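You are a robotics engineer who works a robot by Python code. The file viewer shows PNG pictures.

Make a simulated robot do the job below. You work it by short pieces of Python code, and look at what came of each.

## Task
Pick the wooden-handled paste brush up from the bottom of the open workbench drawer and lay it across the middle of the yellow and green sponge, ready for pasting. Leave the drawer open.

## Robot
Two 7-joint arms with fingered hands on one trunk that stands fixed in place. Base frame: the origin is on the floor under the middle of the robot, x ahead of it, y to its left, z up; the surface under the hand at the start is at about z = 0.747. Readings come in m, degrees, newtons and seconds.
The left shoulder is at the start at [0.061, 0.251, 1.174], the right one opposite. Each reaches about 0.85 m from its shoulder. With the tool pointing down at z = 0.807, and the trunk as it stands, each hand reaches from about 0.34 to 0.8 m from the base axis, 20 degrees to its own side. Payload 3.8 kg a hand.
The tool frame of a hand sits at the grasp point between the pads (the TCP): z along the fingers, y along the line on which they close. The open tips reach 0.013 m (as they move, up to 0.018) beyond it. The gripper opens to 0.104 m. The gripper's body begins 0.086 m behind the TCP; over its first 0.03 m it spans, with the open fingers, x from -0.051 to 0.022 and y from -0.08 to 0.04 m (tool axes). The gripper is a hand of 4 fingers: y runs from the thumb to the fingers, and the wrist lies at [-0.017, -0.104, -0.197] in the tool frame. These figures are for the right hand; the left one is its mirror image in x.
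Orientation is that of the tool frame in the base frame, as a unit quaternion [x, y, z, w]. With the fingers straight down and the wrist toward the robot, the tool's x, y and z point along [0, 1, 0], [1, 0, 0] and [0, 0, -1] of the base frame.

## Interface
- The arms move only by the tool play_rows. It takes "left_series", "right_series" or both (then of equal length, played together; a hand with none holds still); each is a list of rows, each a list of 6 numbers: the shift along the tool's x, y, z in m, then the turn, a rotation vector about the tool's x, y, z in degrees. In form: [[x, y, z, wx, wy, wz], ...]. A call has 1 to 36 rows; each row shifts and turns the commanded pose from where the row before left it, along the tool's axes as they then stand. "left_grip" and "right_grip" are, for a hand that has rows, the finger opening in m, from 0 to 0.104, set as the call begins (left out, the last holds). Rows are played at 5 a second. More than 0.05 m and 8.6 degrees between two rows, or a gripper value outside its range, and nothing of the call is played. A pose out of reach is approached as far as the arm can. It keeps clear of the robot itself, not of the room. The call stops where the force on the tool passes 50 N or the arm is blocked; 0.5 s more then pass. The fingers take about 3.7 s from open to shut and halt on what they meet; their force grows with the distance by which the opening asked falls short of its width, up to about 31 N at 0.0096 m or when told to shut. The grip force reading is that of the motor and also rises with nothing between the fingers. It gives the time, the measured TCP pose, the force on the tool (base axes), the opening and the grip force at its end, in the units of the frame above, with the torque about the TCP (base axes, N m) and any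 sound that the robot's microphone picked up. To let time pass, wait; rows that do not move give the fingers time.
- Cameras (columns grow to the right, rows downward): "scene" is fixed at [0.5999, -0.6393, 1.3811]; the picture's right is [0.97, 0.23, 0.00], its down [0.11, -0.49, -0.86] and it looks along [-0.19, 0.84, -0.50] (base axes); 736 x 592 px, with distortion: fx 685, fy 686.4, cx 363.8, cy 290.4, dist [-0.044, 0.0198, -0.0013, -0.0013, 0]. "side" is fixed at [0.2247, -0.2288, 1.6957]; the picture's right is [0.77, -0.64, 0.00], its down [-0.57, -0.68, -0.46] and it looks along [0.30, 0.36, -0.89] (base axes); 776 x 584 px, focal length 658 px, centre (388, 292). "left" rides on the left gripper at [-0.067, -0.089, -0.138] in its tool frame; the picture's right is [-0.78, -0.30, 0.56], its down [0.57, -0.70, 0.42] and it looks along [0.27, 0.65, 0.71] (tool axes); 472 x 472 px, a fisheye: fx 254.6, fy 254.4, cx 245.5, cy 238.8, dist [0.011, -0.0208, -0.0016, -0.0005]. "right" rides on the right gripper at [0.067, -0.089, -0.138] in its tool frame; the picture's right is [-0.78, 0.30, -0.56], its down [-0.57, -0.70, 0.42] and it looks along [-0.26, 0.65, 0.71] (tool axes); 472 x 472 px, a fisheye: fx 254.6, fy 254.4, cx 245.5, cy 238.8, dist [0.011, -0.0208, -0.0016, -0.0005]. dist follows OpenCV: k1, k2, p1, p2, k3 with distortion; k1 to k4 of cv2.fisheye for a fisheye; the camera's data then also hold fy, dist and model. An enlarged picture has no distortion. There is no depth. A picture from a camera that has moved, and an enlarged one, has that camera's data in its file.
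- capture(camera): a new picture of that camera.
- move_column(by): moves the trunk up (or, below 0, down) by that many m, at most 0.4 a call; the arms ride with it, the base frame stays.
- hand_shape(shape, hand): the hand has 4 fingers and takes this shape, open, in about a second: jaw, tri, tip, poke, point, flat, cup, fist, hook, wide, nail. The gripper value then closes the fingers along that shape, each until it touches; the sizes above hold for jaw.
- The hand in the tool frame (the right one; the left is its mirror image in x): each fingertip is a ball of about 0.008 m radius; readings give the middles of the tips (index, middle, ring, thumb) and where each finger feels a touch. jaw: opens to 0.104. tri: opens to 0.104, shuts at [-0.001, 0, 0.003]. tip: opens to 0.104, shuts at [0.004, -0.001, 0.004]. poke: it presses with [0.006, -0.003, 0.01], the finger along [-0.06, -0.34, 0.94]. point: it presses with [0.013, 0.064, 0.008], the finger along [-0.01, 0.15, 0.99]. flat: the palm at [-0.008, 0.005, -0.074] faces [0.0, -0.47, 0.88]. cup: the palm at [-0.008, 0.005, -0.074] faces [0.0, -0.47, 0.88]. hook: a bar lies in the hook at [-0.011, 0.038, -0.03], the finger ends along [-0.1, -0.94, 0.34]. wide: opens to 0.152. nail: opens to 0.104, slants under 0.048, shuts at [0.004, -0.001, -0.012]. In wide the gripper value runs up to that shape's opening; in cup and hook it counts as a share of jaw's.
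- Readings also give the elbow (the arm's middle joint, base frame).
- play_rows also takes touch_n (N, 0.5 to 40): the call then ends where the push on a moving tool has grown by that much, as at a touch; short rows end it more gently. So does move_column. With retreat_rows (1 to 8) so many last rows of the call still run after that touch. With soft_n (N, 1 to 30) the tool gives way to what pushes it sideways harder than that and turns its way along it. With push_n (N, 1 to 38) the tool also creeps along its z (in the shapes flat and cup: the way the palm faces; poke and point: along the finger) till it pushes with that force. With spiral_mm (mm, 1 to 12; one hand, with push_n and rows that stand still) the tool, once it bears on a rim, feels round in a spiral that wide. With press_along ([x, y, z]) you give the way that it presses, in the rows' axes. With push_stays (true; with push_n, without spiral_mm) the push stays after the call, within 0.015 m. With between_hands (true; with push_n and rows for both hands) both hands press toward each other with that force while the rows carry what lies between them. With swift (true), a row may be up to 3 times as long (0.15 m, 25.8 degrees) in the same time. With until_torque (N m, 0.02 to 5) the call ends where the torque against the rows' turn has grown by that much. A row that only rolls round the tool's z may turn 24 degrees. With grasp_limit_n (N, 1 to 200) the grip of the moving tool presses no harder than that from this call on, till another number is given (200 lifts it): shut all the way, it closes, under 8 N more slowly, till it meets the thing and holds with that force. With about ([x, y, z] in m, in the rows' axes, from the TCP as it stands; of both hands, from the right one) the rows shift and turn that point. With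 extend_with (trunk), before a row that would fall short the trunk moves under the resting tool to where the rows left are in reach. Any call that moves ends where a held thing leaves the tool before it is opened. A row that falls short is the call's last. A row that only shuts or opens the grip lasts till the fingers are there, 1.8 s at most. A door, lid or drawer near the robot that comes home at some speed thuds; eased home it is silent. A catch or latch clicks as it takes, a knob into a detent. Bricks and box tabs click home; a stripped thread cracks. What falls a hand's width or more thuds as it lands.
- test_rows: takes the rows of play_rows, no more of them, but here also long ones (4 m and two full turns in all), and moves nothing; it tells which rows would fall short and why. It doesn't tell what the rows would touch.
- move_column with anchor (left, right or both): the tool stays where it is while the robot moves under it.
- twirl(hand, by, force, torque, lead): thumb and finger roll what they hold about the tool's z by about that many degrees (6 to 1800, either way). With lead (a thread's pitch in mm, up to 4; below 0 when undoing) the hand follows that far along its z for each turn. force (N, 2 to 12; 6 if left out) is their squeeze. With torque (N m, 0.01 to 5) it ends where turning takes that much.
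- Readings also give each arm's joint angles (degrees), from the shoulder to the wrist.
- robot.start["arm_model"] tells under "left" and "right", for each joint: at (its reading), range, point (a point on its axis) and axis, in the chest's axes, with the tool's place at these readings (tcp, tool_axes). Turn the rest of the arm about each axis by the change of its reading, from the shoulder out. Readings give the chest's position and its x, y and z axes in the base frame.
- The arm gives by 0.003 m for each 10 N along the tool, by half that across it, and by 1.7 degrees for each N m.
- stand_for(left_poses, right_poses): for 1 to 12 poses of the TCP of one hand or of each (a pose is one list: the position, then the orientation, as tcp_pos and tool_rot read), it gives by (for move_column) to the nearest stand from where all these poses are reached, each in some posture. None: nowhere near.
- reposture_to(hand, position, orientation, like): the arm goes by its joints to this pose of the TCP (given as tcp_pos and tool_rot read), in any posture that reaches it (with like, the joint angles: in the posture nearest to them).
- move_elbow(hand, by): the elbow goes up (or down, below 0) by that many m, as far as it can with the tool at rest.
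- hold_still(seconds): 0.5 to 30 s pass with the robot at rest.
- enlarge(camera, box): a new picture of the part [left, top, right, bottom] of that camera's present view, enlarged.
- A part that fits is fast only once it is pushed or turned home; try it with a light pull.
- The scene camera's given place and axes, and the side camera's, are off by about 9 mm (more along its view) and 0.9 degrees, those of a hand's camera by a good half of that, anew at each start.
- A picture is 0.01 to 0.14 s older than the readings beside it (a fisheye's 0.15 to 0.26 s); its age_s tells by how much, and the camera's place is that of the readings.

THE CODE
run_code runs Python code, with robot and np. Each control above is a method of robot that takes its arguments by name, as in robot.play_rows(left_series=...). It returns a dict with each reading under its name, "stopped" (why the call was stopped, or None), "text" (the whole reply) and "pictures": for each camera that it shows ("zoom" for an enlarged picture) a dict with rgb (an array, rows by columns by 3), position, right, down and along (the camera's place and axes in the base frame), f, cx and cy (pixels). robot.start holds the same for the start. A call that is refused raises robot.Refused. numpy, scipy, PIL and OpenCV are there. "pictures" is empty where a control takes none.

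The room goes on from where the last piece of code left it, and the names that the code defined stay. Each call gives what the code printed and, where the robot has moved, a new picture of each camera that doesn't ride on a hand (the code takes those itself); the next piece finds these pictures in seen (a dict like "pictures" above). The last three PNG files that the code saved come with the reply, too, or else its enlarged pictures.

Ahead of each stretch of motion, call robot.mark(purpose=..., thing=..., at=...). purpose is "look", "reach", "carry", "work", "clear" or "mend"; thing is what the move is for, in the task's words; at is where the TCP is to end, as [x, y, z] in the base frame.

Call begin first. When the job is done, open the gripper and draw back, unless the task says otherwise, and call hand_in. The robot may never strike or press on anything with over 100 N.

Request:
begin()

```text
The code runs in /workdir/runs/start0.
t: 0.0
left_tcp_pos: [0.5139, 0.2185, 1.1527]
left_tool_rot: [0.707, 0.707, 0.0, -0.002]
left_ft_force: [0.7, 0.7, -0.4]
left_moment: [-0.01, 0.02, 0.02]
left_width: 0.1039
left_finger_force: 0.0
left_shape: jaw
left_fingertips: [[-0.0115, 0.0589, 0.002], [0.0107, 0.0603, 0.0043], [0.0346, 0.0596, 0.0003], [0.0003, -0.0597, 0.0009]]
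left_joint angles: [84.9, 39.8, -39.2, 115.6, 61.3, -115.8, 52.6]
left_elbow: [0.3216, 0.4443, 1.1442]
right_tcp_pos: [0.5142, -0.1954, 1.1858]
right_tool_rot: [0.708, 0.706, 0.0, 0.0]
right_ft_force: [0.1, -0.2, 0.5]
right_moment: [0.03, 0.01, 0.0]
right_width: 0.1038
right_finger_force: 0.1
right_shape: jaw
right_fingertips: [[0.0122, 0.0584, 0.0032], [-0.011, 0.0598, 0.0042], [-0.0348, 0.0596, -0.0004], [-0.0005, -0.0606, 0.0007]]
right_joint angles: [110.2, 43.7, -67.0, 110.8, -103.8, 101.8, -117.8]
right_elbow: [0.3045, -0.4527, 1.2479]
trunk travel left (down, up): [-0.326, 0.43]
chest position: [0.0509, -0.0058, 1.1761]
chest axes: [[0.9931, 0.0003, -0.1175], [0.0002, 1.0, 0.0047], [0.1175, -0.0047, 0.9931]]
at 0 s; pictures: scene, side
```

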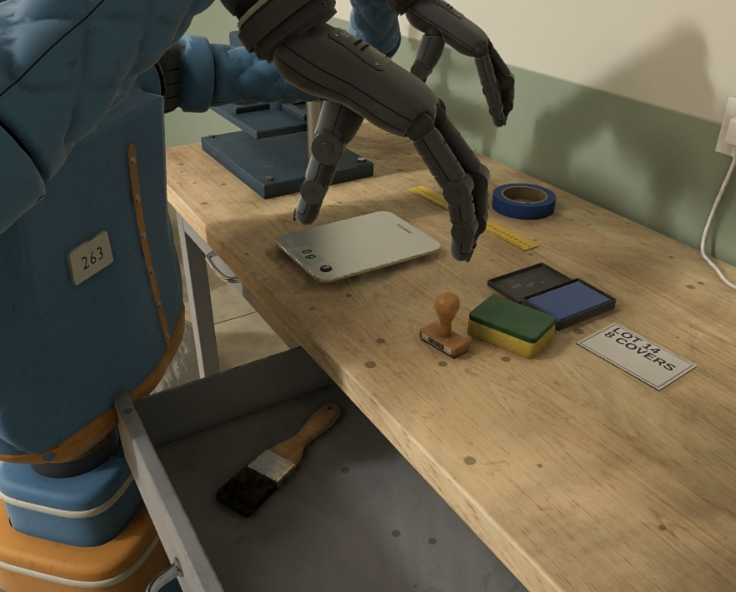

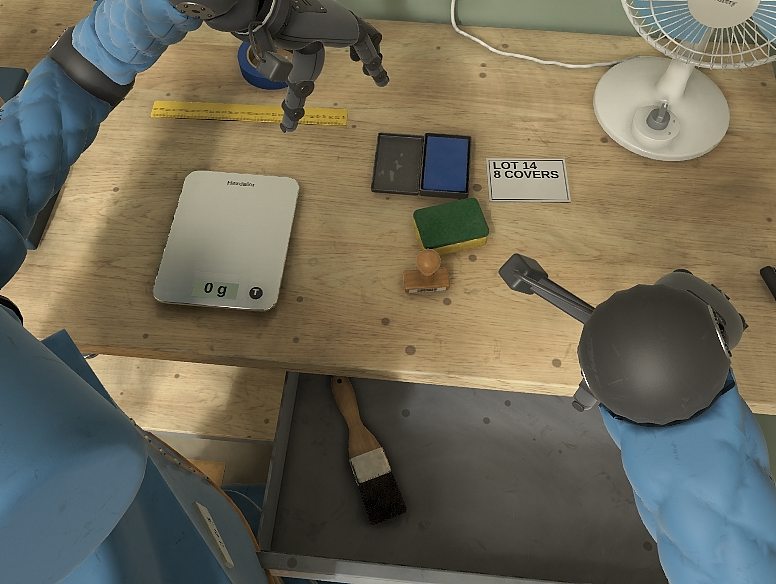

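```python
from PIL import Image
import json
print({k:(v if k not in('pictures','text') else None) for k,v in robot.start.items()})
for k,p in robot.start['pictures'].items():
    print(k,{a:b for a,b in p.items() if a!='rgb'})
z1=robot.enlarge(camera='scene',box=[190,370,370,540])
z2=robot.enlarge(camera='side',box=[280,360,460,540])
Image.fromarray(z1['pictures']['zoom']['rgb']).save('z1.png')
Image.fromarray(z2['pictures']['zoom']['rgb']).save('z2.png')
for z in (z1,z2):
    print({a:b for a,b in z['pictures']['zoom'].items() if a!='rgb'}, z['pictures']['zoom']['rgb'].shape)
```

```text
{'stopped': None, 'text': None, 't': 0.0, 'left_tcp_pos': [0.5139, 0.2185, 1.1527], 'left_tool_rot': [0.707, 0.707, 0.0, -0.002], 'left_ft_force': [0.7, 0.7, -0.4], 'left_moment': [-0.01, 0.02, 0.02], 'left_width': 0.1039, 'left_finger_force': 0.0, 'left_shape': 'jaw', 'left_fingertips': [[-0.0115, 0.0589, 0.002], [0.0107, 0.0603, 0.0043], [0.0346, 0.0596, 0.0003], [0.0003, -0.0597, 0.0009]], 'left_joint angles': [84.9, 39.8, -39.2, 115.6, 61.3, -115.8, 52.6], 'left_elbow': [0.3216, 0.4443, 1.1442], 'right_tcp_pos': [0.5142, -0.1954, 1.1858], 'right_tool_rot': [0.708, 0.706, 0.0, 0.0], 'right_ft_force': [0.1, -0.2, 0.5], 'right_moment': [0.03, 0.01, 0.0], 'right_width': 0.1038, 'right_finger_force': 0.1, 'right_shape': 'jaw', 'right_fingertips': [[0.0122, 0.0584, 0.0032], [-0.011, 0.0598, 0.0042], [-0.0348, 0.0596, -0.0004], [-0.0005, -0.0606, 0.0007]], 'right_joint angles': [110.2, 43.7, -67.0, 110.8, -103.8, 101.8, -117.8], 'right_elbow': [0.3045, -0.4527, 1.2479], 'trunk travel left (down, up)': [-0.326, 0.43], 'chest position': [0.0509, -0.0058, 1.1761], 'chest axes': [[0.9931, 0.0003, -0.1175], [0.0002, 1.0, 0.0047], [0.1175, -0.0047, 0.9931]], 'pictures': None, 'arm_model': {'left':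 {'at': [84.85, 39.82, -39.15, 115.61, 61.34, -115.79, 52.65], 'range': [[-66.0, 170.0], [-23.0, 147.0], [-147.0, 147.0], [2.0, 144.0], [-164.0, 164.0], [-115.0, 115.0], [-172.0, 172.0]], 'point': [[0.0102, 0.1871, -0.0014], [0.0103, 0.2562, -0.0018], [0.0844, 0.318, -0.0081], [0.271, 0.4481, -0.0009], [0.3058, 0.3913, 0.0733], [0.3238, 0.2474, 0.2144], [0.3622, 0.2472, 0.175]], 'axis': [[-0.0006, -1.0, 0.0047], [0.0814, 0.0046, 0.9967], [-0.7659, -0.6396, 0.0655], [0.4432, -0.599, -0.6669], [-0.089, 0.7109, -0.6976], [-0.5702, -0.6106, -0.5496], [-0.6966, 0.0048, 0.7175]], 'slides': [False, False, False, False, False, False, False], 'tcp': [0.452, 0.2294, 0.0326], 'tool_axes': [[-0.0002, 1.0, -0.0069], [0.9922, 0.0011, 0.1245], [0.1245, -0.0068, -0.9922]]}, 'right': {'at': [110.21, 43.66, -66.95, 110.81, -103.83, 101.83, -117.79], 'range': [[-66.0, 170.0], [-23.0, 147.0], [-147.0, 147.0], [2.0, 144.0], [-164.0, 164.0], [-115.0, 115.0], [-172.0, 172.0]], 'point': [[0.01, -0.1761, 0.0003], [0.01, -0.2451, 0.0006], [0.0754, -0.3118, 0.0256], [0.2416, -0.4477, 0.1014], [0.2828, -0.3769, 0.1583], [0.3205, -0.201, 0.2508], [0.3588, -0.2014, 0.2114]], 'axis': [[-0.0006, -1.0, 0.0047], [0.3533, -0.0046, -0.9355], [0.6764, -0.6896, 0.2588], [-0.5781, -0.2793, 0.7666], [0.1863, 0.8696, 0.4573], [-0.6332, 0.4622, -0.6209], [0.6971, -0.008, -0.7169]], 'slides': [False, False, False, False, False, False, False], 'tcp': [0.4488, -0.1861, 0.0688], 'tool_axes': [[0.0023, 1.0, -0.009], [0.9921, -0.0011, 0.1253], [0.1252, -0.0092, -0.9921]]}}}
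scene {'position': array([ 0.5999, -0.6393,  1.3811]), 'right': array([0.9743, 0.2251, 0.    ]), 'down': array([ 0.1134, -0.4909, -0.8638]), 'along': array([-0.1944,  0.8417, -0.5038]), 'f': 685.0, 'cx': 363.8, 'cy': 290.4, 'fy': 686.4, 'dist': array([-0.044 ,  0.0198, -0.0013, -0.0013,  0.    ]), 'model': 'radial', 'age_s': 0.021}
right {'position': array([ 0.4252, -0.1303,  1.3228]), 'right': array([ 0.295 , -0.7757,  0.558 ]), 'down': array([-0.702 , -0.5721, -0.4242]), 'along': array([ 0.6482, -0.2666, -0.7132]), 'f': 254.6, 'cx': 245.5, 'cy': 238.8, 'fy': 254.4, 'dist': array([ 0.011 , -0.0208, -0.0016, -0.0005]), 'model': 'fisheye', 'age_s': 0.24}
left {'position': array([0.4242, 0.1513, 1.2907]), 'right': array([-0.2972, -0.7738, -0.5593]), 'down': array([-0.7016,  0.5742, -0.4218]), 'along': array([ 0.6477,  0.2671, -0.7136]), 'f': 254.6, 'cx': 245.5, 'cy': 238.8, 'fy': 254.4, 'dist': array([ 0.011 , -0.0208, -0.0016, -0.0005]), 'model': 'fisheye', 'age_s': 0.226}
side {'position': array([ 0.2247, -0.2288,  1.6957]), 'right': array([ 0.7688, -0.6395,  0.    ]), 'down': array([-0.5665, -0.6809, -0.4642]), 'along': array([ 0.2969,  0.3569, -0.8857]), 'f': 657.7, 'cx': 388.0, 'cy': 292.0, 'age_s': 0.025}
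{'position': array([ 0.5999, -0.6393,  1.3811]), 'right': array([0.9743, 0.2251, 0.    ]), 'down': array([ 0.1134, -0.4909, -0.8638]), 'along': array([-0.1944,  0.8417, -0.5038]), 'f': 2347.0, 'cx': 656.8, 'cy': -272.4, 'age_s': 0.021} (589, 736, 3)
{'position': array([ 0.2247, -0.2288,  1.6957]), 'right': array([ 0.7688, -0.6395,  0.    ]), 'down': array([-0.5665, -0.6809, -0.4642]), 'along': array([ 0.2969,  0.3569, -0.8857]), 'f': 2133.9, 'cx': 446.4, 'cy': -220.6, 'age_s': 0.025} (584, 776, 3)
at 0 s; pictures: z1.png, z2.png
```

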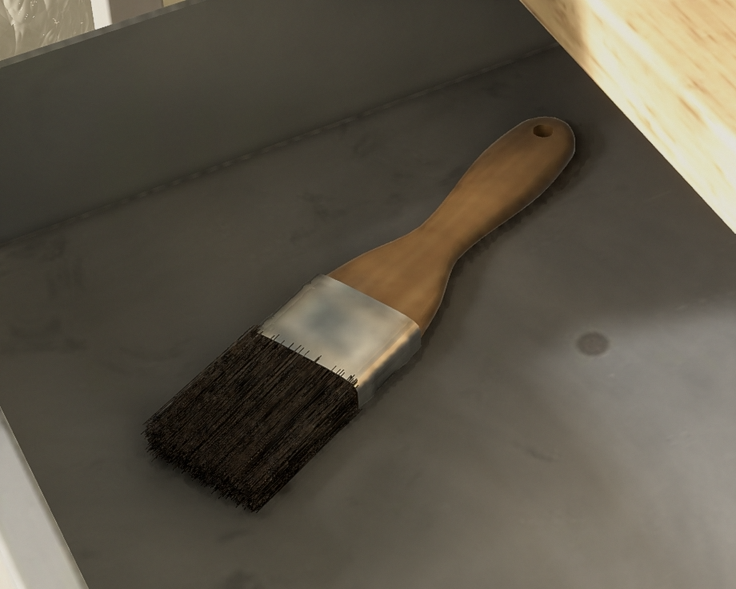

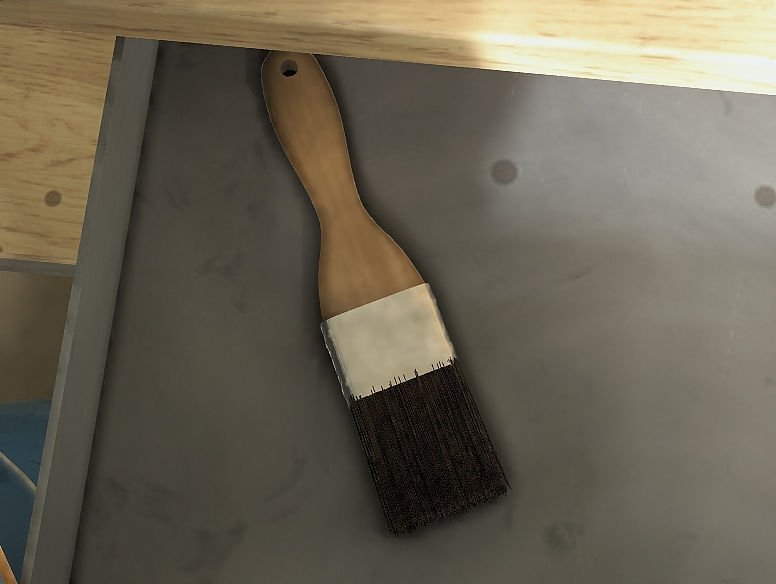

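```python
z3=robot.enlarge(camera='scene',box=[400,250,630,400])
z4=robot.enlarge(camera='side',box=[360,120,580,310])
Image.fromarray(z3['pictures']['zoom']['rgb']).save('z3.png')
Image.fromarray(z4['pictures']['zoom']['rgb']).save('z4.png')
P0=robot.start['pictures']
im=np.hstack([P0['left']['rgb'],P0['right']['rgb']])
Image.fromarray(im).resize((im.shape[1]*2,im.shape[0]*2),Image.LANCZOS).save('h.png')
for z in (z3,z4):
    print({a:b for a,b in z['pictures']['zoom'].items() if a!='rgb'}, z['pictures']['zoom']['rgb'].shape)
```

```text
{'position': array([ 0.5999, -0.6393,  1.3811]), 'right': array([0.9743, 0.2251, 0.    ]), 'down': array([ 0.1134, -0.4909, -0.8638]), 'along': array([-0.1944,  0.8417, -0.5038]), 'f': 2168.6, 'cx': -114.7, 'cy': 183.6, 'age_s': 0.021} (589, 736, 3)
{'position': array([ 0.2247, -0.2288,  1.6957]), 'right': array([ 0.7688, -0.6395,  0.    ]), 'down': array([-0.5665, -0.6809, -0.4642]), 'along': array([ 0.2969,  0.3569, -0.8857]), 'f': 2021.6, 'cx': 136.0, 'cy': 528.7, 'age_s': 0.025} (584, 776, 3)
at 0 s; pictures: z3.png, z4.png, h.png
```

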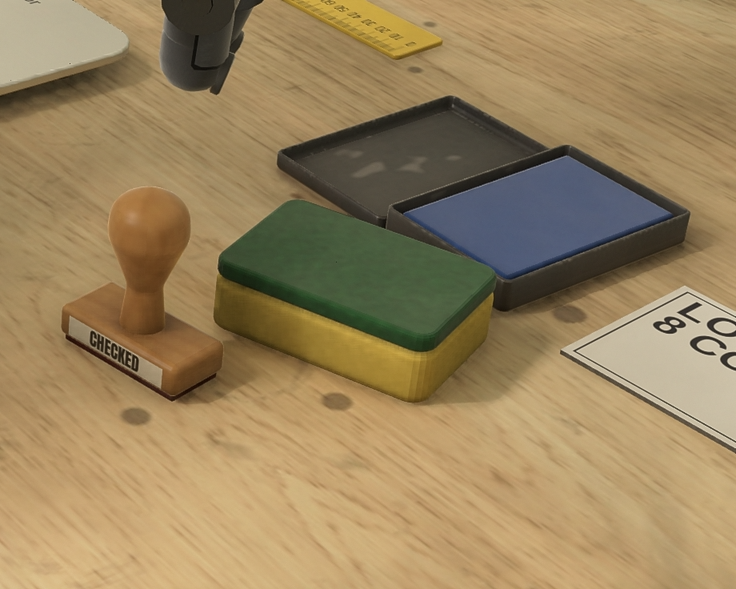

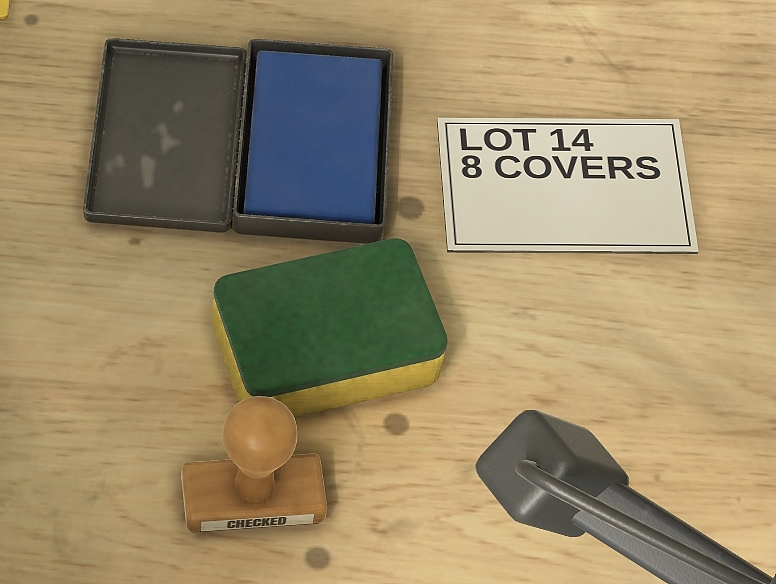

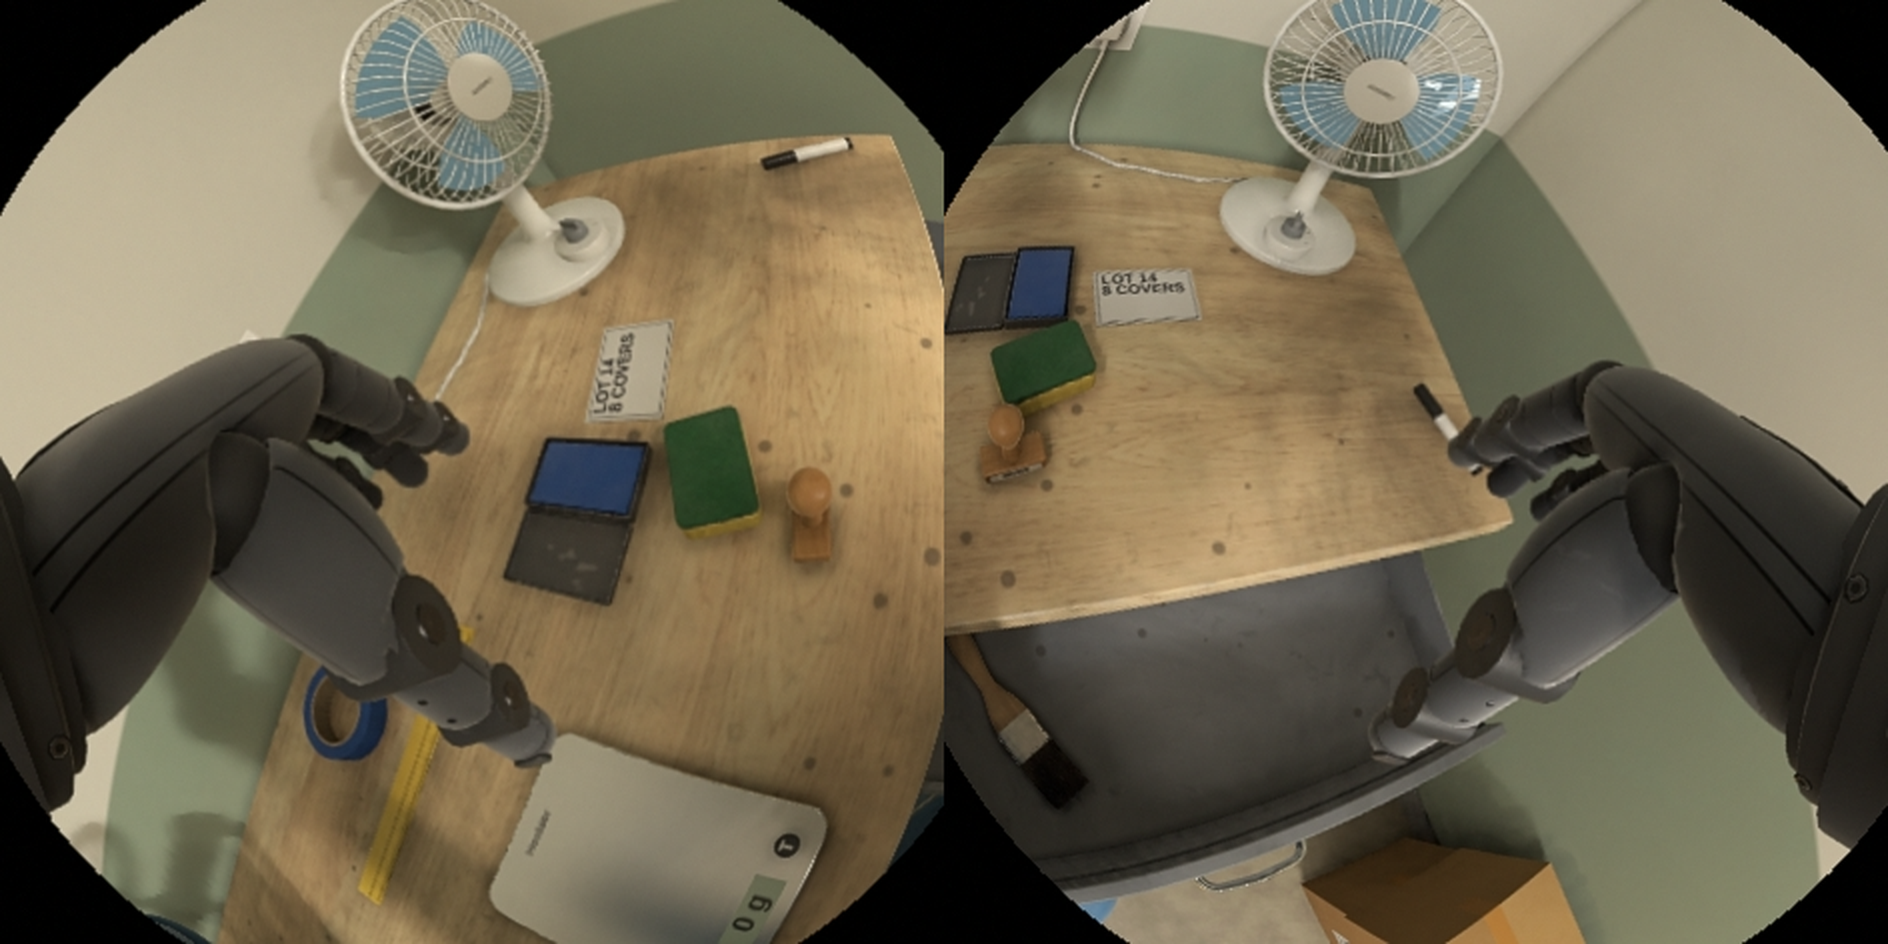

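```python
import cv2
from scipy.spatial.transform import Rotation as Rot
from scipy.optimize import least_squares
np.set_printoptions(precision=4,suppress=True,linewidth=160)
def ray(p,uv):
    fx=p['f'];fy=p.get('fy',fx)
    K=np.array([[fx,0,p['cx']],[0,fy,p['cy']],[0,0,1.]])
    pt=np.array([[uv]],float)
    if p.get('model')=='fisheye': n=cv2.fisheye.undistortPoints(pt,K,np.array(p['dist']))[0,0]
    elif 'dist' in p: n=cv2.undistortPoints(pt,K,np.array(p['dist']))[0,0]
    else: n=[(uv[0]-p['cx'])/fx,(uv[1]-p['cy'])/fy]
    d=n[0]*np.array(p['right'])+n[1]*np.array(p['down'])+np.array(p['along'])
    return np.array(p['position'],float),d/np.linalg.norm(d)
def proj(p,X):
    X=np.atleast_2d(X).astype(float)
    R=np.array([p['right'],p['down'],p['along']])
    c=(X-p['position'])@R.T
    fx=p['f'];fy=p.get('fy',fx)
    K=np.array([[fx,0,p['cx']],[0,fy,p['cy']],[0,0,1.]])
    if p.get('model')=='fisheye': return cv2.fisheye.projectPoints(c[None],np.zeros(3),np.zeros(3),K,np.array(p['dist']))[0][0]
    return cv2.projectPoints(c,np.zeros(3),np.zeros(3),K,np.array(p.get('dist',np.zeros(5)),float))[0][:,0]
def tri(obs):
    A=np.zeros((3,3));b=np.zeros(3);rs=[ray(p,uv) for p,uv in obs]
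    for o,d in rs:
        M=np.eye(3)-np.outer(d,d);A+=M;b+=M@o
    X=np.linalg.solve(A,b)
    return X,[round(float(np.linalg.norm(np.cross(X-o,d))),4) for o,d in rs]
def onz(p,uv,z):
    o,d=ray(p,uv);return o+d*(z-o[2])/d[2]
Z1,Z2,Z3,Z4=[z['pictures']['zoom'] for z in (z1,z2,z3,z4)]
S,D,L,Rr=P0['scene'],P0['side'],P0['left'],P0['right']
def hl(u,v): return ((u-0.5)/2,(v-0.5)/2)
def hr(u,v): return ((u-944-0.5)/2,(v-0.5)/2)
pts={
'hole':[(Z1,(542,130)),(Z2,(289,67))],
'fer_hl':[(Z1,(325,275)),(Z2,(327,320))],
'fer_hr':[(Z1,(415,321)),(Z2,(426,284))],
'fer_bl':[(Z1,(259,332)),(Z2,(352,399))],
'fer_br':[(Z1,(356,385)),(Z2,(452,362))],
'br_l':[(Z1,(146,428)),(Z2,(393,535))],
'br_r':[(Z1,(254,497)),(Z2,(508,488))],
'dspot':[(Z1,(593,344)),(Z2,(504,172)),(Rr,hr(1041,651))],
'spot1':[(Z3,(336,401)),(Z4,(396,423)),(Rr,hr(1077,409)),(L,hl(765,446))],
'spot2':[(Z3,(136,416)),(Z4,(317,558)),(Rr,hr(1047,485)),(L,hl(846,490))],
'spot3':[(Z3,(569,314)),(Z4,(410,208))],
'card_bl':[(Z3,(561,351)),(Z4,(447,250)),(Rr,hr(1097,325)),(L,hl(668,419))],
'card_tl':[(Z3,(685,287)),(Z4,(438,118)),(Rr,hr(1094,270)),(L,hl(586,421))],
'knob':[(Z3,(149,225)),(Z4,(260,433)),(Rr,hr(1005,422)),(L,hl(809,489))],
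'sponge_c':[(Z3,(357,266)),(Z4,(331,315)),(Rr,hr(1044,360)),(L,hl(711,468))],
}
for k,o in pts.items(): print(k,*tri(o), tri(o[:2])[0])
```

```text
hole [0.3864 0.0808 0.7533] [0.0013, 0.0013] [0.3864 0.0808 0.7533]
fer_hl [ 0.3284 -0.0222  0.7551] [0.0002, 0.0002] [ 0.3284 -0.0222  0.7551]
fer_hr [ 0.3707 -0.0389  0.7573] [0.0008, 0.0008] [ 0.3707 -0.0389  0.7573]
fer_bl [ 0.3154 -0.0561  0.7556] [0.0, 0.0] [ 0.3154 -0.0561  0.7556]
fer_br [ 0.3585 -0.0716  0.7545] [0.0003, 0.0003] [ 0.3585 -0.0716  0.7545]
br_l [ 0.2942 -0.1105  0.7573] [0.0008, 0.0008] [ 0.2942 -0.1105  0.7573]
br_r [ 0.3424 -0.1277  0.755 ] [0.0009, 0.0009] [ 0.3424 -0.1277  0.755 ]
dspot [ 0.4334 -0.02    0.7417] [0.0011, 0.002, 0.0011] [ 0.4334 -0.0188  0.7406]
spot1 [0.6211 0.0592 0.8931] [0.0058, 0.0011, 0.0008, 0.0057] [0.6184 0.0591 0.8921]
spot2 [0.5464 0.0302 0.8933] [0.0039, 0.0015, 0.0007, 0.0041] [0.5444 0.0309 0.8923]
spot3 [0.7083 0.1448 0.89  ] [0.0031, 0.0031] [0.7083 0.1448 0.89  ]
card_bl [0.7055 0.1131 0.8948] [0.0059, 0.0014, 0.0016, 0.004] [0.7039 0.1144 0.8915]
card_tl [0.7599 0.177  0.894 ] [0.0083, 0.0014, 0.0019, 0.0079] [0.7564 0.1758 0.8909]
knob [0.5433 0.07   0.9552] [0.0051, 0.0014, 0.0009, 0.0048] [0.541  0.0706 0.9532]
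sponge_c [0.6231 0.1106 0.921 ] [0.0046, 0.0007, 0.0026, 0.0037] [0.6205 0.1093 0.9222]
at 0 s; pictures: none, as the robot has not moved
```

```python
z5=robot.enlarge(camera='scene',box=[80,320,420,592])
z6=robot.enlarge(camera='side',box=[200,330,540,584])
Z5,Z6=[z['pictures']['zoom'] for z in (z5,z6)]
Image.fromarray(Z5['rgb']).resize((1472,1178),Image.LANCZOS).save('z5.png')
Image.fromarray(Z6['rgb']).resize((1552,1168),Image.LANCZOS).save('z6.png')
```

```text
at 0 s; pictures: z5.png, z6.png
```

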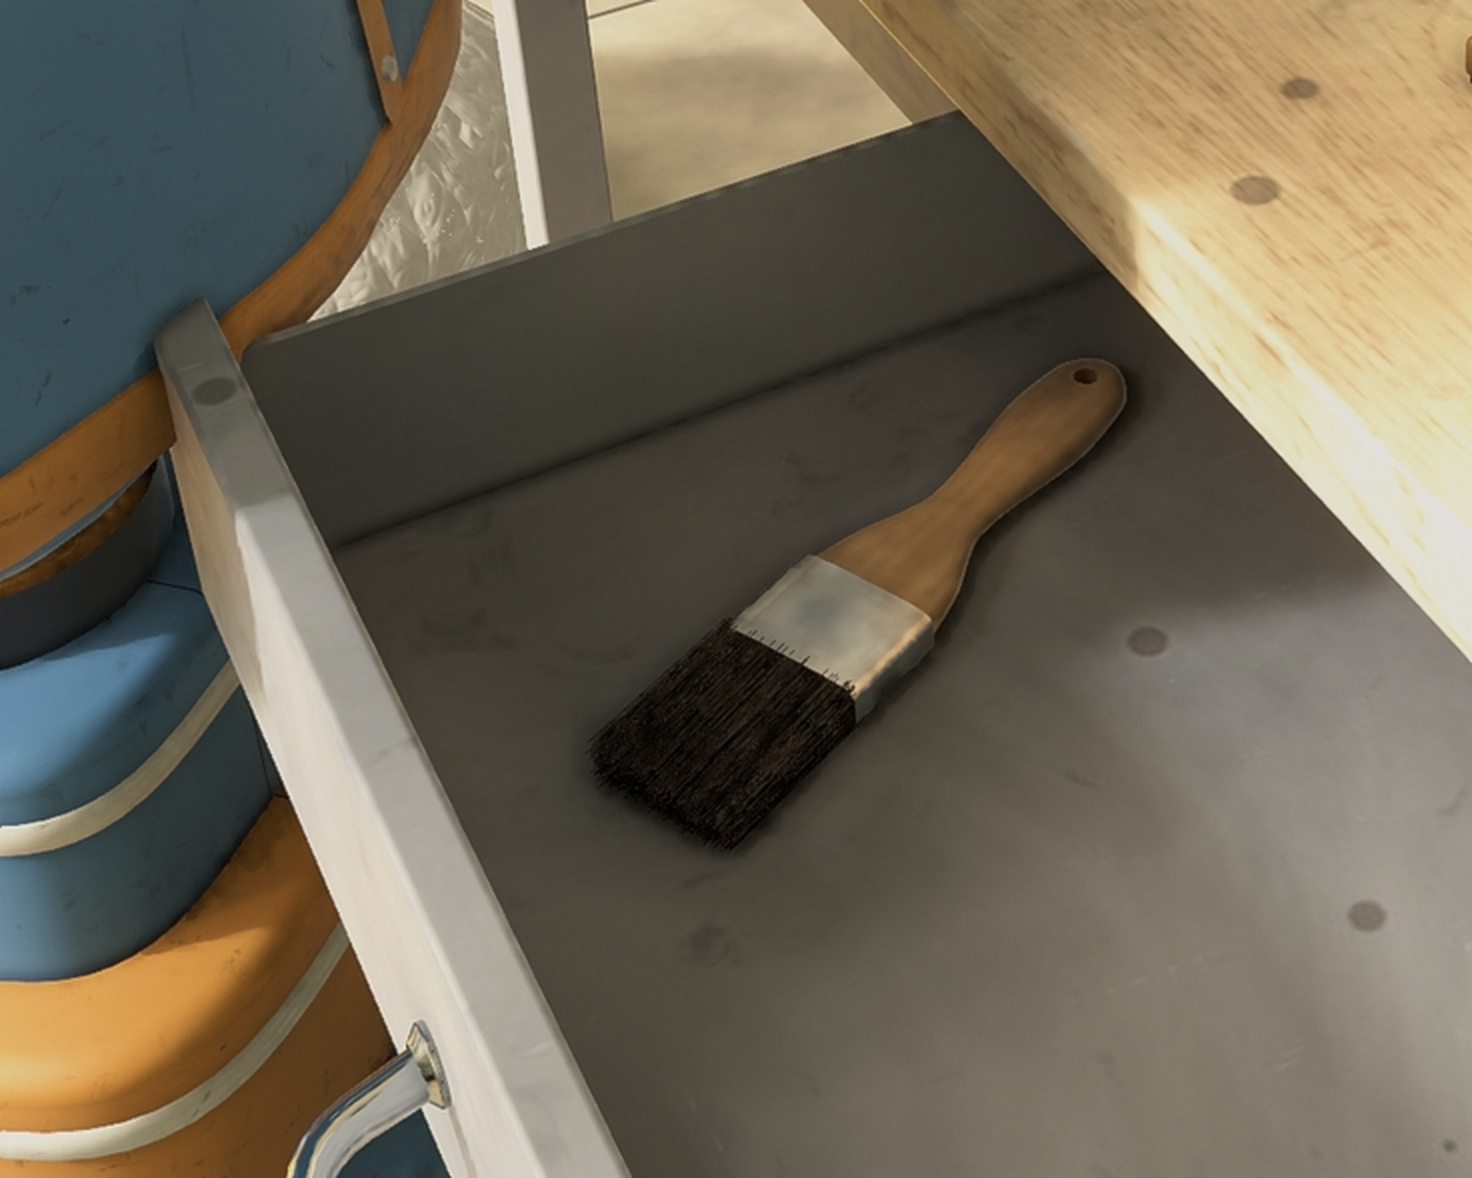

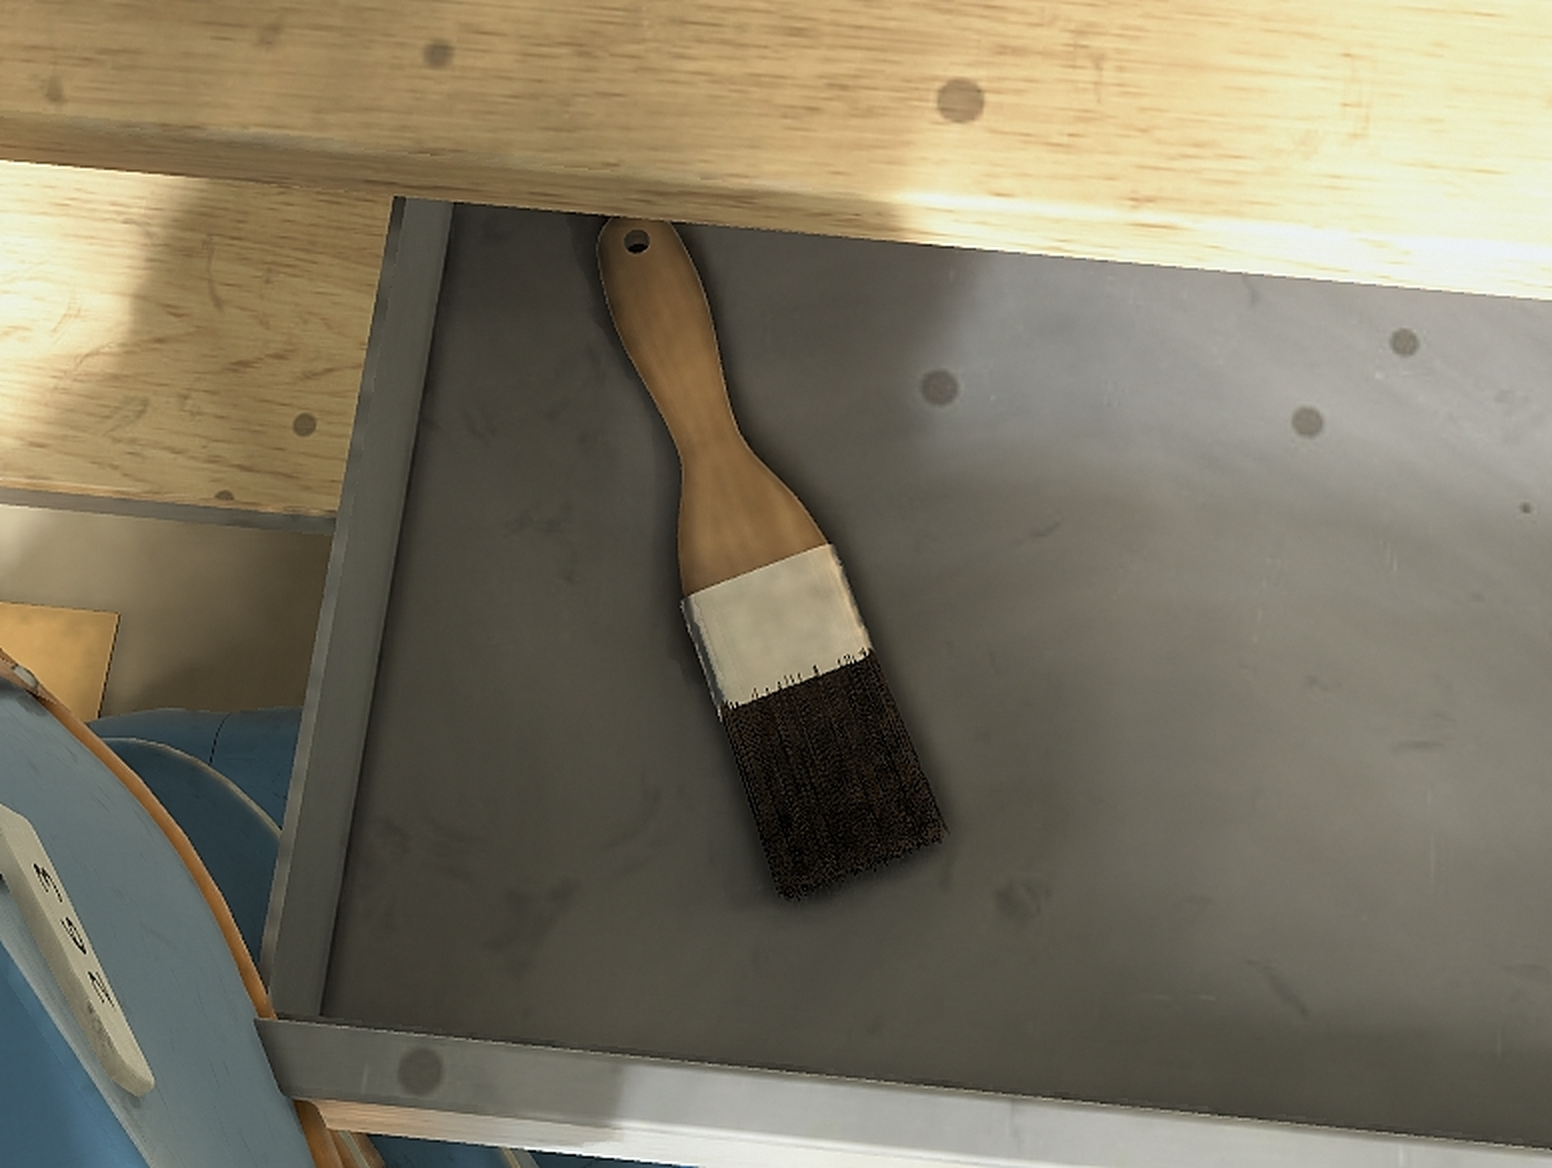

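```python
def h2(u,v): return ((u-0.5)/2,(v-0.5)/2)
pts.update({
'dspot2':[(Z5,h2(1366,915)),(Z6,h2(1307,422))],
'dspot3':[(Z5,h2(1448,1146)),(Z6,h2(1525,508))],
'dspot4':[(Z6,h2(1404,342)),(S,(432,540)),(Rr,hr(1142,633))],
'fspot':[(Z5,h2(214,390)),(Z6,h2(420,1071))],
'bspot':[(Z5,h2(1255,190)),(Z6,h2(960,100)),(Rr,hr(1008,578)),(L,hl(932,556))],
'bspot2':[(Z5,h2(1298,89)),(D,(385,322)),(Rr,hr(966,538)),(L,hl(880,600))],
'bspot3':[(Z6,h2(437,54)),(L,hl(888,771)),(S,(300,320))][:2],
'bspot4':[(S,(470,460)),(D,(556,363)),(Rr,hr(1218,548))],
'card_tr':[(Z4,(680,118)),(Rr,hr(1192,268)),(L,hl(606,328)),(S,(697,365))],
'card_br':[(Z4,(698,251)),(Rr,hr(1201,320)),(L,hl(675,320)),(S,(659,389))],
'Tbtn':[(S,(326,268)),(D,(256,293)),(L,hl(786,845))],
})
def camid(p):
    for i,q in enumerate((S,D,L,Rr)):
        if np.allclose(p['position'],q['position']): return i
def adj(p,x):
    q=dict(p);R=Rot.from_rotvec(x[3:]).as_matrix()
    q['position']=np.array(p['position'])+x[:3]
    for k in('right','down','along'): q[k]=R@np.array(p[k])
    return q
names=list(pts)
X0=np.array([tri(pts[k])[0] for k in names])
bench=['spot1','spot2','spot3','bspot','bspot2','bspot3','bspot4']
floor=['dspot','dspot2','dspot3','dspot4']
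def res(v):
    c=v[:24].reshape(4,6);X=v[26:].reshape(-1,3);r=[]
    for i in range(4):
        s=1 if i<2 else .55
        r+=list(c[i,:3]/(0.006*s))+list(c[i,3:]/(np.radians(.55)*s))
    for k,x in zip(names,X):
        for p,uv in pts[k]:
            sg=1.2 if p['f']>1000 else .6
            if k in('br_l','br_r','knob','sponge_c'): sg*=3
            if k.startswith('fer'): sg*=2
            r+=list((proj(adj(p,c[camid(p)]),x)[0]-uv)/sg)
        if k in bench: r.append((x[2]-v[24])/.0003)
        if k in floor: r.append((x[2]-v[25])/.0003)
    return np.array(r)
sol=least_squares(res,np.r_[np.zeros(24),.893,.745,X0.ravel()],loss='soft_l1',x_scale=0.01)
C=sol.x[:24].reshape(4,6);print(C,sol.x[24:26],sol.cost)
for k,x in zip(names,sol.x[26:].reshape(-1,3)):
    print(k,x,[np.round(proj(adj(p,C[camid(p)]),x)[0]-uv,1).tolist() for p,uv in pts[k]])
```

```text
[[ 0.005  -0.0015  0.0077  0.0077 -0.0025  0.0082]
 [ 0.0028 -0.0006  0.0002  0.0042  0.0016  0.0004]
 [-0.001  -0.0025 -0.0063 -0.0022 -0.0011 -0.0066]
 [-0.001   0.0043  0.0016  0.0012 -0.0019 -0.0002]] [0.9046 0.7517] 58.30653188855243
hole [0.3864 0.0808 0.7664] [[0.5, -0.2], [-0.2, 0.6]]
fer_hl [ 0.329  -0.0206  0.7659] [[-1.7, 0.6], [0.4, -2.3]]
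fer_hr [ 0.3711 -0.037   0.7678] [[-0.1, 0.0], [0.0, -0.1]]
fer_bl [ 0.3161 -0.0541  0.7656] [[-1.0, 0.4], [0.3, -1.3]]
fer_br [ 0.3592 -0.0693  0.7642] [[-1.0, 0.4], [0.3, -1.3]]
br_l [ 0.2951 -0.108   0.7662] [[-2.3, 0.7], [0.5, -3.1]]
br_r [ 0.3431 -0.1249  0.7633] [[0.7, -0.3], [-0.2, 0.9]]
dspot [ 0.4335 -0.017   0.7517] [[-0.1, -0.0], [0.2, 0.2], [-0.2, -0.3]]
spot1 [0.6168 0.0591 0.9046] [[0.8, -0.2], [-0.3, 0.5], [-0.1, -0.0], [0.3, 0.2]]
spot2 [0.5434 0.0311 0.9046] [[-0.0, -0.1], [0.3, -0.1], [-0.2, -0.1], [0.3, 0.1]]
spot3 [0.7051 0.143  0.9046] [[-0.3, 0.1], [0.2, -0.3]]
card_bl [0.7009 0.1131 0.9056] [[-0.3, -0.0], [0.4, 0.1], [-0.0, 0.3], [-2.5, -0.1]]
card_tl [0.7524 0.1733 0.9063] [[0.2, -0.4], [0.3, -0.2], [-0.1, 0.9], [0.2, 0.4]]
knob [0.5399 0.0696 0.9661] [[1.4, -0.7], [0.1, -0.0], [0.0, 0.8], [0.5, 0.6]]
sponge_c [0.6182 0.1085 0.935 ] [[-0.9, 1.4], [-0.7, -0.2], [-0.9, -0.8], [-0.4, -2.3]]
dspot2 [ 0.5168 -0.1013  0.7517] [[0.3, -0.0], [-0.2, 0.3]]
dspot3 [ 0.5505 -0.1662  0.7517] [[0.5, -0.5], [0.1, 0.9]]
dspot4 [ 0.559  -0.1016  0.7517] [[-1.3, 0.3], [-0.1, 0.1], [9.6, -15.3]]
fspot [ 0.1885 -0.0942  0.8628] [[0.1, -0.0], [-0.0, 0.1]]
bspot [0.4594 0.009  0.9046] [[0.7, 0.1], [0.3, 0.4], [-0.4, 0.2], [-0.0, 0.2]]
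bspot2 [0.4601 0.061  0.9046] [[0.2, 0.2], [0.2, -0.1], [-0.3, -0.1], [0.3, 0.2]]
bspot3 [0.3531 0.1162 0.9046] [[-0.2, 0.4], [-0.3, -0.2]]
bspot4 [ 0.5919 -0.1242  0.9046] [[-0.2, -0.0], [0.1, -0.4], [0.2, 0.2]]
card_tr [0.8427 0.0962 0.9075] [[-0.2, 0.0], [-0.0, 0.3], [0.1, -0.1], [0.2, -0.1]]
card_br [0.791  0.0362 0.9069] [[-0.5, -0.4], [0.9, -0.6], [0.0, -0.3], [-0.3, 0.5]]
Tbtn [0.3496 0.1967 0.924 ] [[-0.3, 0.0], [-0.2, -0.2], [-0.0, -0.4]]
at 0 s; pictures: none, as the robot has not moved
```

```python
pts['dspot4']=pts['dspot4'][:2]; pts['dspot2']=pts['dspot2']+[(Rr,hr(1142,633))]
pts['card_bl']=pts['card_bl'][:3]
def res2(v): return np.r_[res(v),(v[25]-.747)/.001]
sol=least_squares(res2,sol.x,loss='soft_l1',f_scale=2,x_scale=0.01)
C=sol.x[:24].reshape(4,6);print(C,sol.x[24:26],sol.cost)
XP=dict(zip(names,sol.x[26:].reshape(-1,3)))
for k,x in XP.items(): print(k,x)
A=lambda p: adj(p,C[camid(p)])
ZB=sol.x[24]
def ortho(p,z,x0,x1,y0,y1,s=0.0005,grid=0.05):
    xs=np.arange(x1,x0,-s);ys=np.arange(y1,y0,-s)
    G=np.stack([*np.meshgrid(xs,ys,indexing='ij'),np.full((len(xs),len(ys)),z)],-1)
    uv=proj(p,G.reshape(-1,3)).reshape(len(xs),len(ys),2).astype(np.float32)
    im=cv2.remap(p['rgb'],uv[...,0],uv[...,1],cv2.INTER_CUBIC).copy()
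    for x in np.arange(np.ceil(x0/grid)*grid,x1,grid):
        r=int(round((x1-x)/s));cv2.line(im,(0,r),(im.shape[1],r),(0,255,255),1);cv2.putText(im,'x%.2f'%x,(2,r-2),0,.4,(255,0,0),1)
    for y in np.arange(np.ceil(y0/grid)*grid,y1,grid):
        c=int(round((y1-y)/s));cv2.line(im,(c,0),(c,im.shape[0]),(0,255,255),1);cv2.putText(im,'y%.2f'%y,(c+2,12),0,.4,(255,0,0),1)
    return im
Image.fromarray(ortho(A(Z4),XP['sponge_c'][2],.48,.78,-.04,.26,s=.0003)).save('o1.png')
Image.fromarray(ortho(A(Z6),.762,.2,.5,-.17,.13,s=.0003)).save('o2.png')
a5,a6=A(Z5),A(Z6)
print('bench edge top',[onz(a6,h2(*u),ZB) for u in [(0,113),(900,190),(1550,240)]],[onz(a5,h2(*u),ZB) for u in [(925,0),(1140,200)]])
print('wall floor',[onz(a6,h2(*u),.747) for u in [(454,205),(322,1015)]],[onz(a5,h2(*u),.747) for u in [(335,548),(1100,268)]])
zf=XP['fspot'][2]
print('front inner top',[onz(a6,h2(*u),zf) for u in [(256,1018),(1550,1143)]],[onz(a5,h2(*u),zf) for u in [(205,297),(630,1176)]])
for z in(.83,.84,.85): print('wall top',z,[onz(a6,h2(*u),z) for u in [(405,200),(272,1000)]],[onz(a5,h2(*u),z) for u in [(247,347),(958,114)]])
for z in(.85,.86,.87): print('bench under',z,[onz(a6,h2(*u),z) for u in [(395,197),(1550,299)]],[onz(a5,h2(*u),z) for u in [(960,111),(1470,658)]])
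```

```text
[[ 0.006  -0.0046  0.0071  0.0075 -0.0032  0.0088]
 [ 0.0012 -0.0016  0.001   0.0042  0.0009  0.0012]
 [-0.0011 -0.0015 -0.0076 -0.0014 -0.0006 -0.0059]
 [-0.0009  0.0037  0.0011  0.0019 -0.0004 -0.0002]] [0.901  0.7472] 17.012732931671543
hole [0.3861 0.0818 0.7618]
fer_hl [ 0.3284 -0.0203  0.7613]
fer_hr [ 0.3708 -0.0368  0.7632]
fer_bl [ 0.3155 -0.054   0.761 ]
fer_br [ 0.3588 -0.0692  0.7596]
br_l [ 0.2944 -0.1083  0.7616]
br_r [ 0.3427 -0.1252  0.7587]
dspot [ 0.4335 -0.0166  0.7471]
spot1 [0.6177 0.0601 0.901 ]
spot2 [0.544  0.0319 0.901 ]
spot3 [0.7066 0.1447 0.901 ]
card_bl [0.7025 0.1148 0.9019]
card_tl [0.7541 0.1751 0.9028]
knob [0.5403 0.0706 0.9629]
sponge_c [0.6191 0.11   0.9314]
dspot2 [ 0.5174 -0.1012  0.7472]
dspot3 [ 0.5513 -0.1665  0.7471]
dspot4 [ 0.5602 -0.1018  0.7472]
fspot [ 0.1871 -0.0944  0.8587]
bspot [0.4594 0.0096 0.9011]
bspot2 [0.4601 0.0619 0.901 ]
bspot3 [0.3524 0.1172 0.9011]
bspot4 [ 0.5928 -0.1244  0.901 ]
card_tr [0.845  0.0976 0.9041]
card_br [0.793  0.0372 0.9034]
Tbtn [0.3489 0.1983 0.9205]
bench edge top [array([0.2458, 0.1825, 0.901 ]), array([ 0.4286, -0.0001,  0.901 ]), array([ 0.5587, -0.1277,  0.901 ])] [array([0.3369, 0.0823, 0.901 ]), array([ 0.4289, -0.0027,  0.901 ])]
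wall floor [array([0.3492, 0.1363, 0.747 ]), array([ 0.1686, -0.0451,  0.747 ])] [array([ 0.1754, -0.0379,  0.747 ]), array([0.3696, 0.1572, 0.747 ])]
front inner top [array([ 0.1616, -0.0565,  0.8587]), array([ 0.4001, -0.2935,  0.8587])] [array([ 0.1628, -0.0577,  0.8587]), array([ 0.3992, -0.2965,  0.8587])]
wall top 0.83 [array([0.3278, 0.1152, 0.83  ]), array([ 0.1654, -0.0495,  0.83  ])] [array([ 0.1635, -0.0444,  0.83  ]), array([0.3313, 0.123 , 0.83  ])]
wall top 0.84 [array([0.3266, 0.1112, 0.84  ]), array([ 0.1661, -0.0516,  0.84  ])] [array([ 0.1715, -0.0552,  0.84  ]), array([0.3362, 0.1092, 0.84  ])]
wall top 0.85 [array([0.3255, 0.1072, 0.85  ]), array([ 0.1668, -0.0537,  0.85  ])] [array([ 0.1794, -0.0659,  0.85  ]), array([0.3411, 0.0955, 0.85  ])]
bench under 0.85 [array([0.3237, 0.1099, 0.85  ]), array([ 0.5668, -0.1339,  0.85  ])] [array([0.3412, 0.0973, 0.85  ]), array([ 0.5414, -0.1032,  0.85  ])]
bench under 0.86 [array([0.3226, 0.1059, 0.86  ]), array([ 0.5628, -0.1351,  0.86  ])] [array([0.3461, 0.0835, 0.86  ]), array([ 0.5426, -0.1133,  0.86  ])]
bench under 0.87 [array([0.3214, 0.1019, 0.87  ]), array([ 0.5588, -0.1362,  0.87  ])] [array([0.3511, 0.0697, 0.87  ]), array([ 0.5438, -0.1233,  0.87  ])]
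at 0 s; pictures: o1.png, o2.png
```

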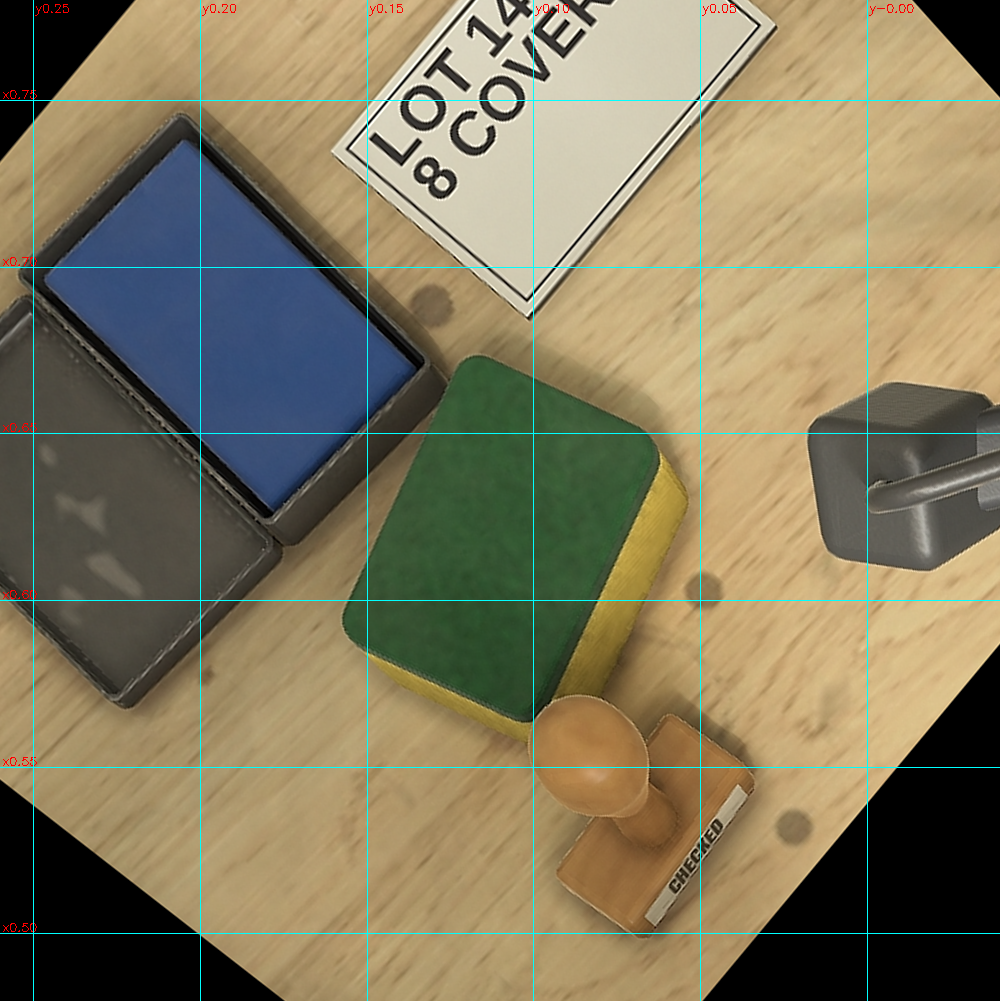

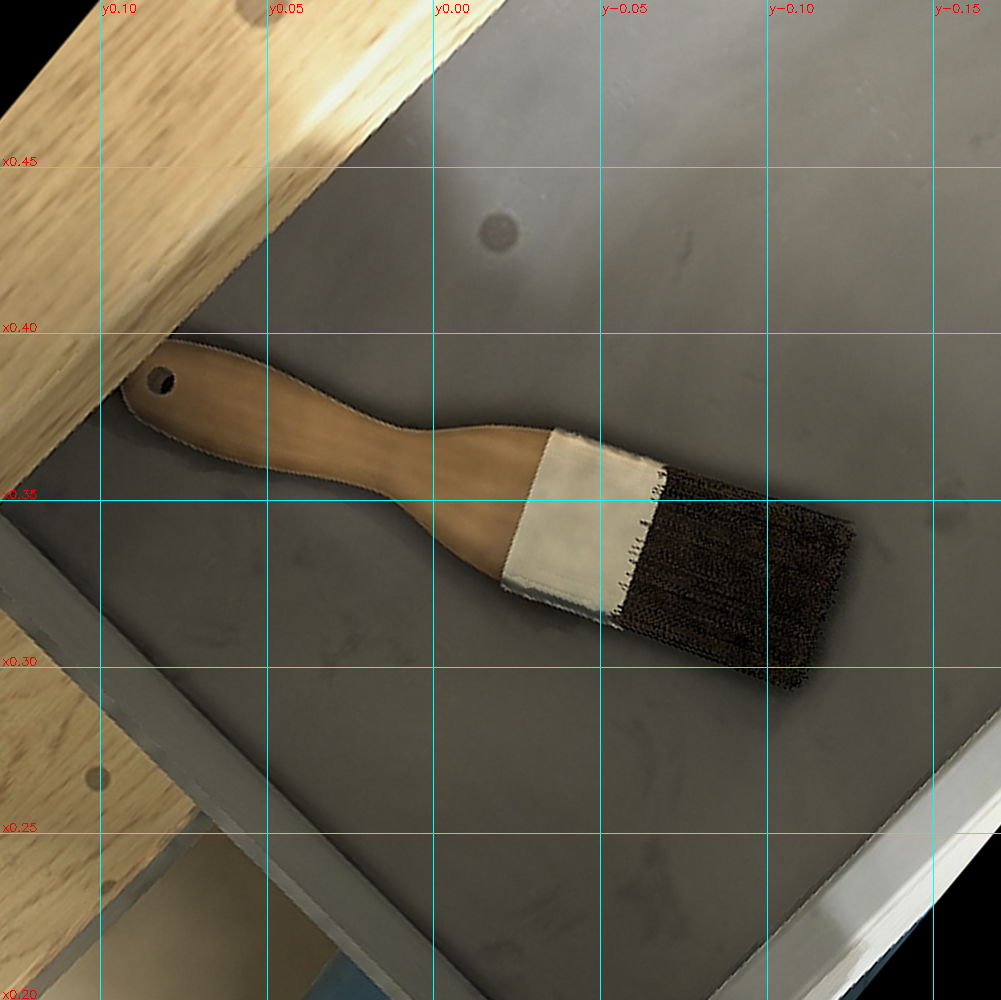

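```python
def Rt(ax_deg):
    a=np.radians(ax_deg);x=np.array([np.cos(a),np.sin(a),0]);z=np.array([0,0,-1.]);return Rot.from_matrix(np.c_[x,np.cross(z,x),z])
def rows_from(p0,R0,poses):
    rows=[];p=np.array(p0,float);R=R0
    for q,Q in poses:
        rows.append([*R.inv().apply(np.array(q)-p),*np.degrees((R.inv()*Q).as_rotvec())]);p=np.array(q);R=Q
    return [[float(v) for v in r] for r in rows]
st=robot.start
p0=np.array(st['right_tcp_pos']);R0=Rot.from_quat(st['right_tool_rot'])
fc=np.array([0.3433,-0.045]);ax=71.2
e=np.array([np.cos(np.radians(ax)),np.sin(np.radians(ax))])
g=fc+0.004*e
W=[([0.37,-0.10,0.98],Rt(ax)),([*g,0.86],Rt(ax)),([*g,0.765],Rt(ax)),([*g,0.79],Rt(ax)),([0.345,-0.11,0.81],Rt(90)),([0.345,-0.11,0.98],Rt(90)),([0.61,0.09,1.02],Rt(65)),([0.61,0.09,0.95],Rt(65))]
r=robot.test_rows(right_series=rows_from(p0,R0,W));print(r['text'])
r=robot.stand_for(right_poses=[[*map(float,p),*map(float,R.as_quat())] for p,R in W]);print(r['text'])
r=robot.stand_for(left_poses=[[*map(float,p),*map(float,R.as_quat())] for p,R in W]);print(r['text'])
```

```text
right hand would fall short: row 2, 3, 4, 5, 6 (row 2: the arm would meet the robot's body; short by 0.03 m and 0.0 degrees; another posture of the arm reaches the last pose; with extend_with the robot looks for a place from which the rows are in reach)
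right fingertips at the last pose, as now bent (base frame): [[0.667, 0.075, 0.947], [0.658, 0.054, 0.946], [0.647, 0.033, 0.95], [0.554, 0.114, 0.948]]
by: None
by: 0.0
at 0 s; pictures: scene, side
```

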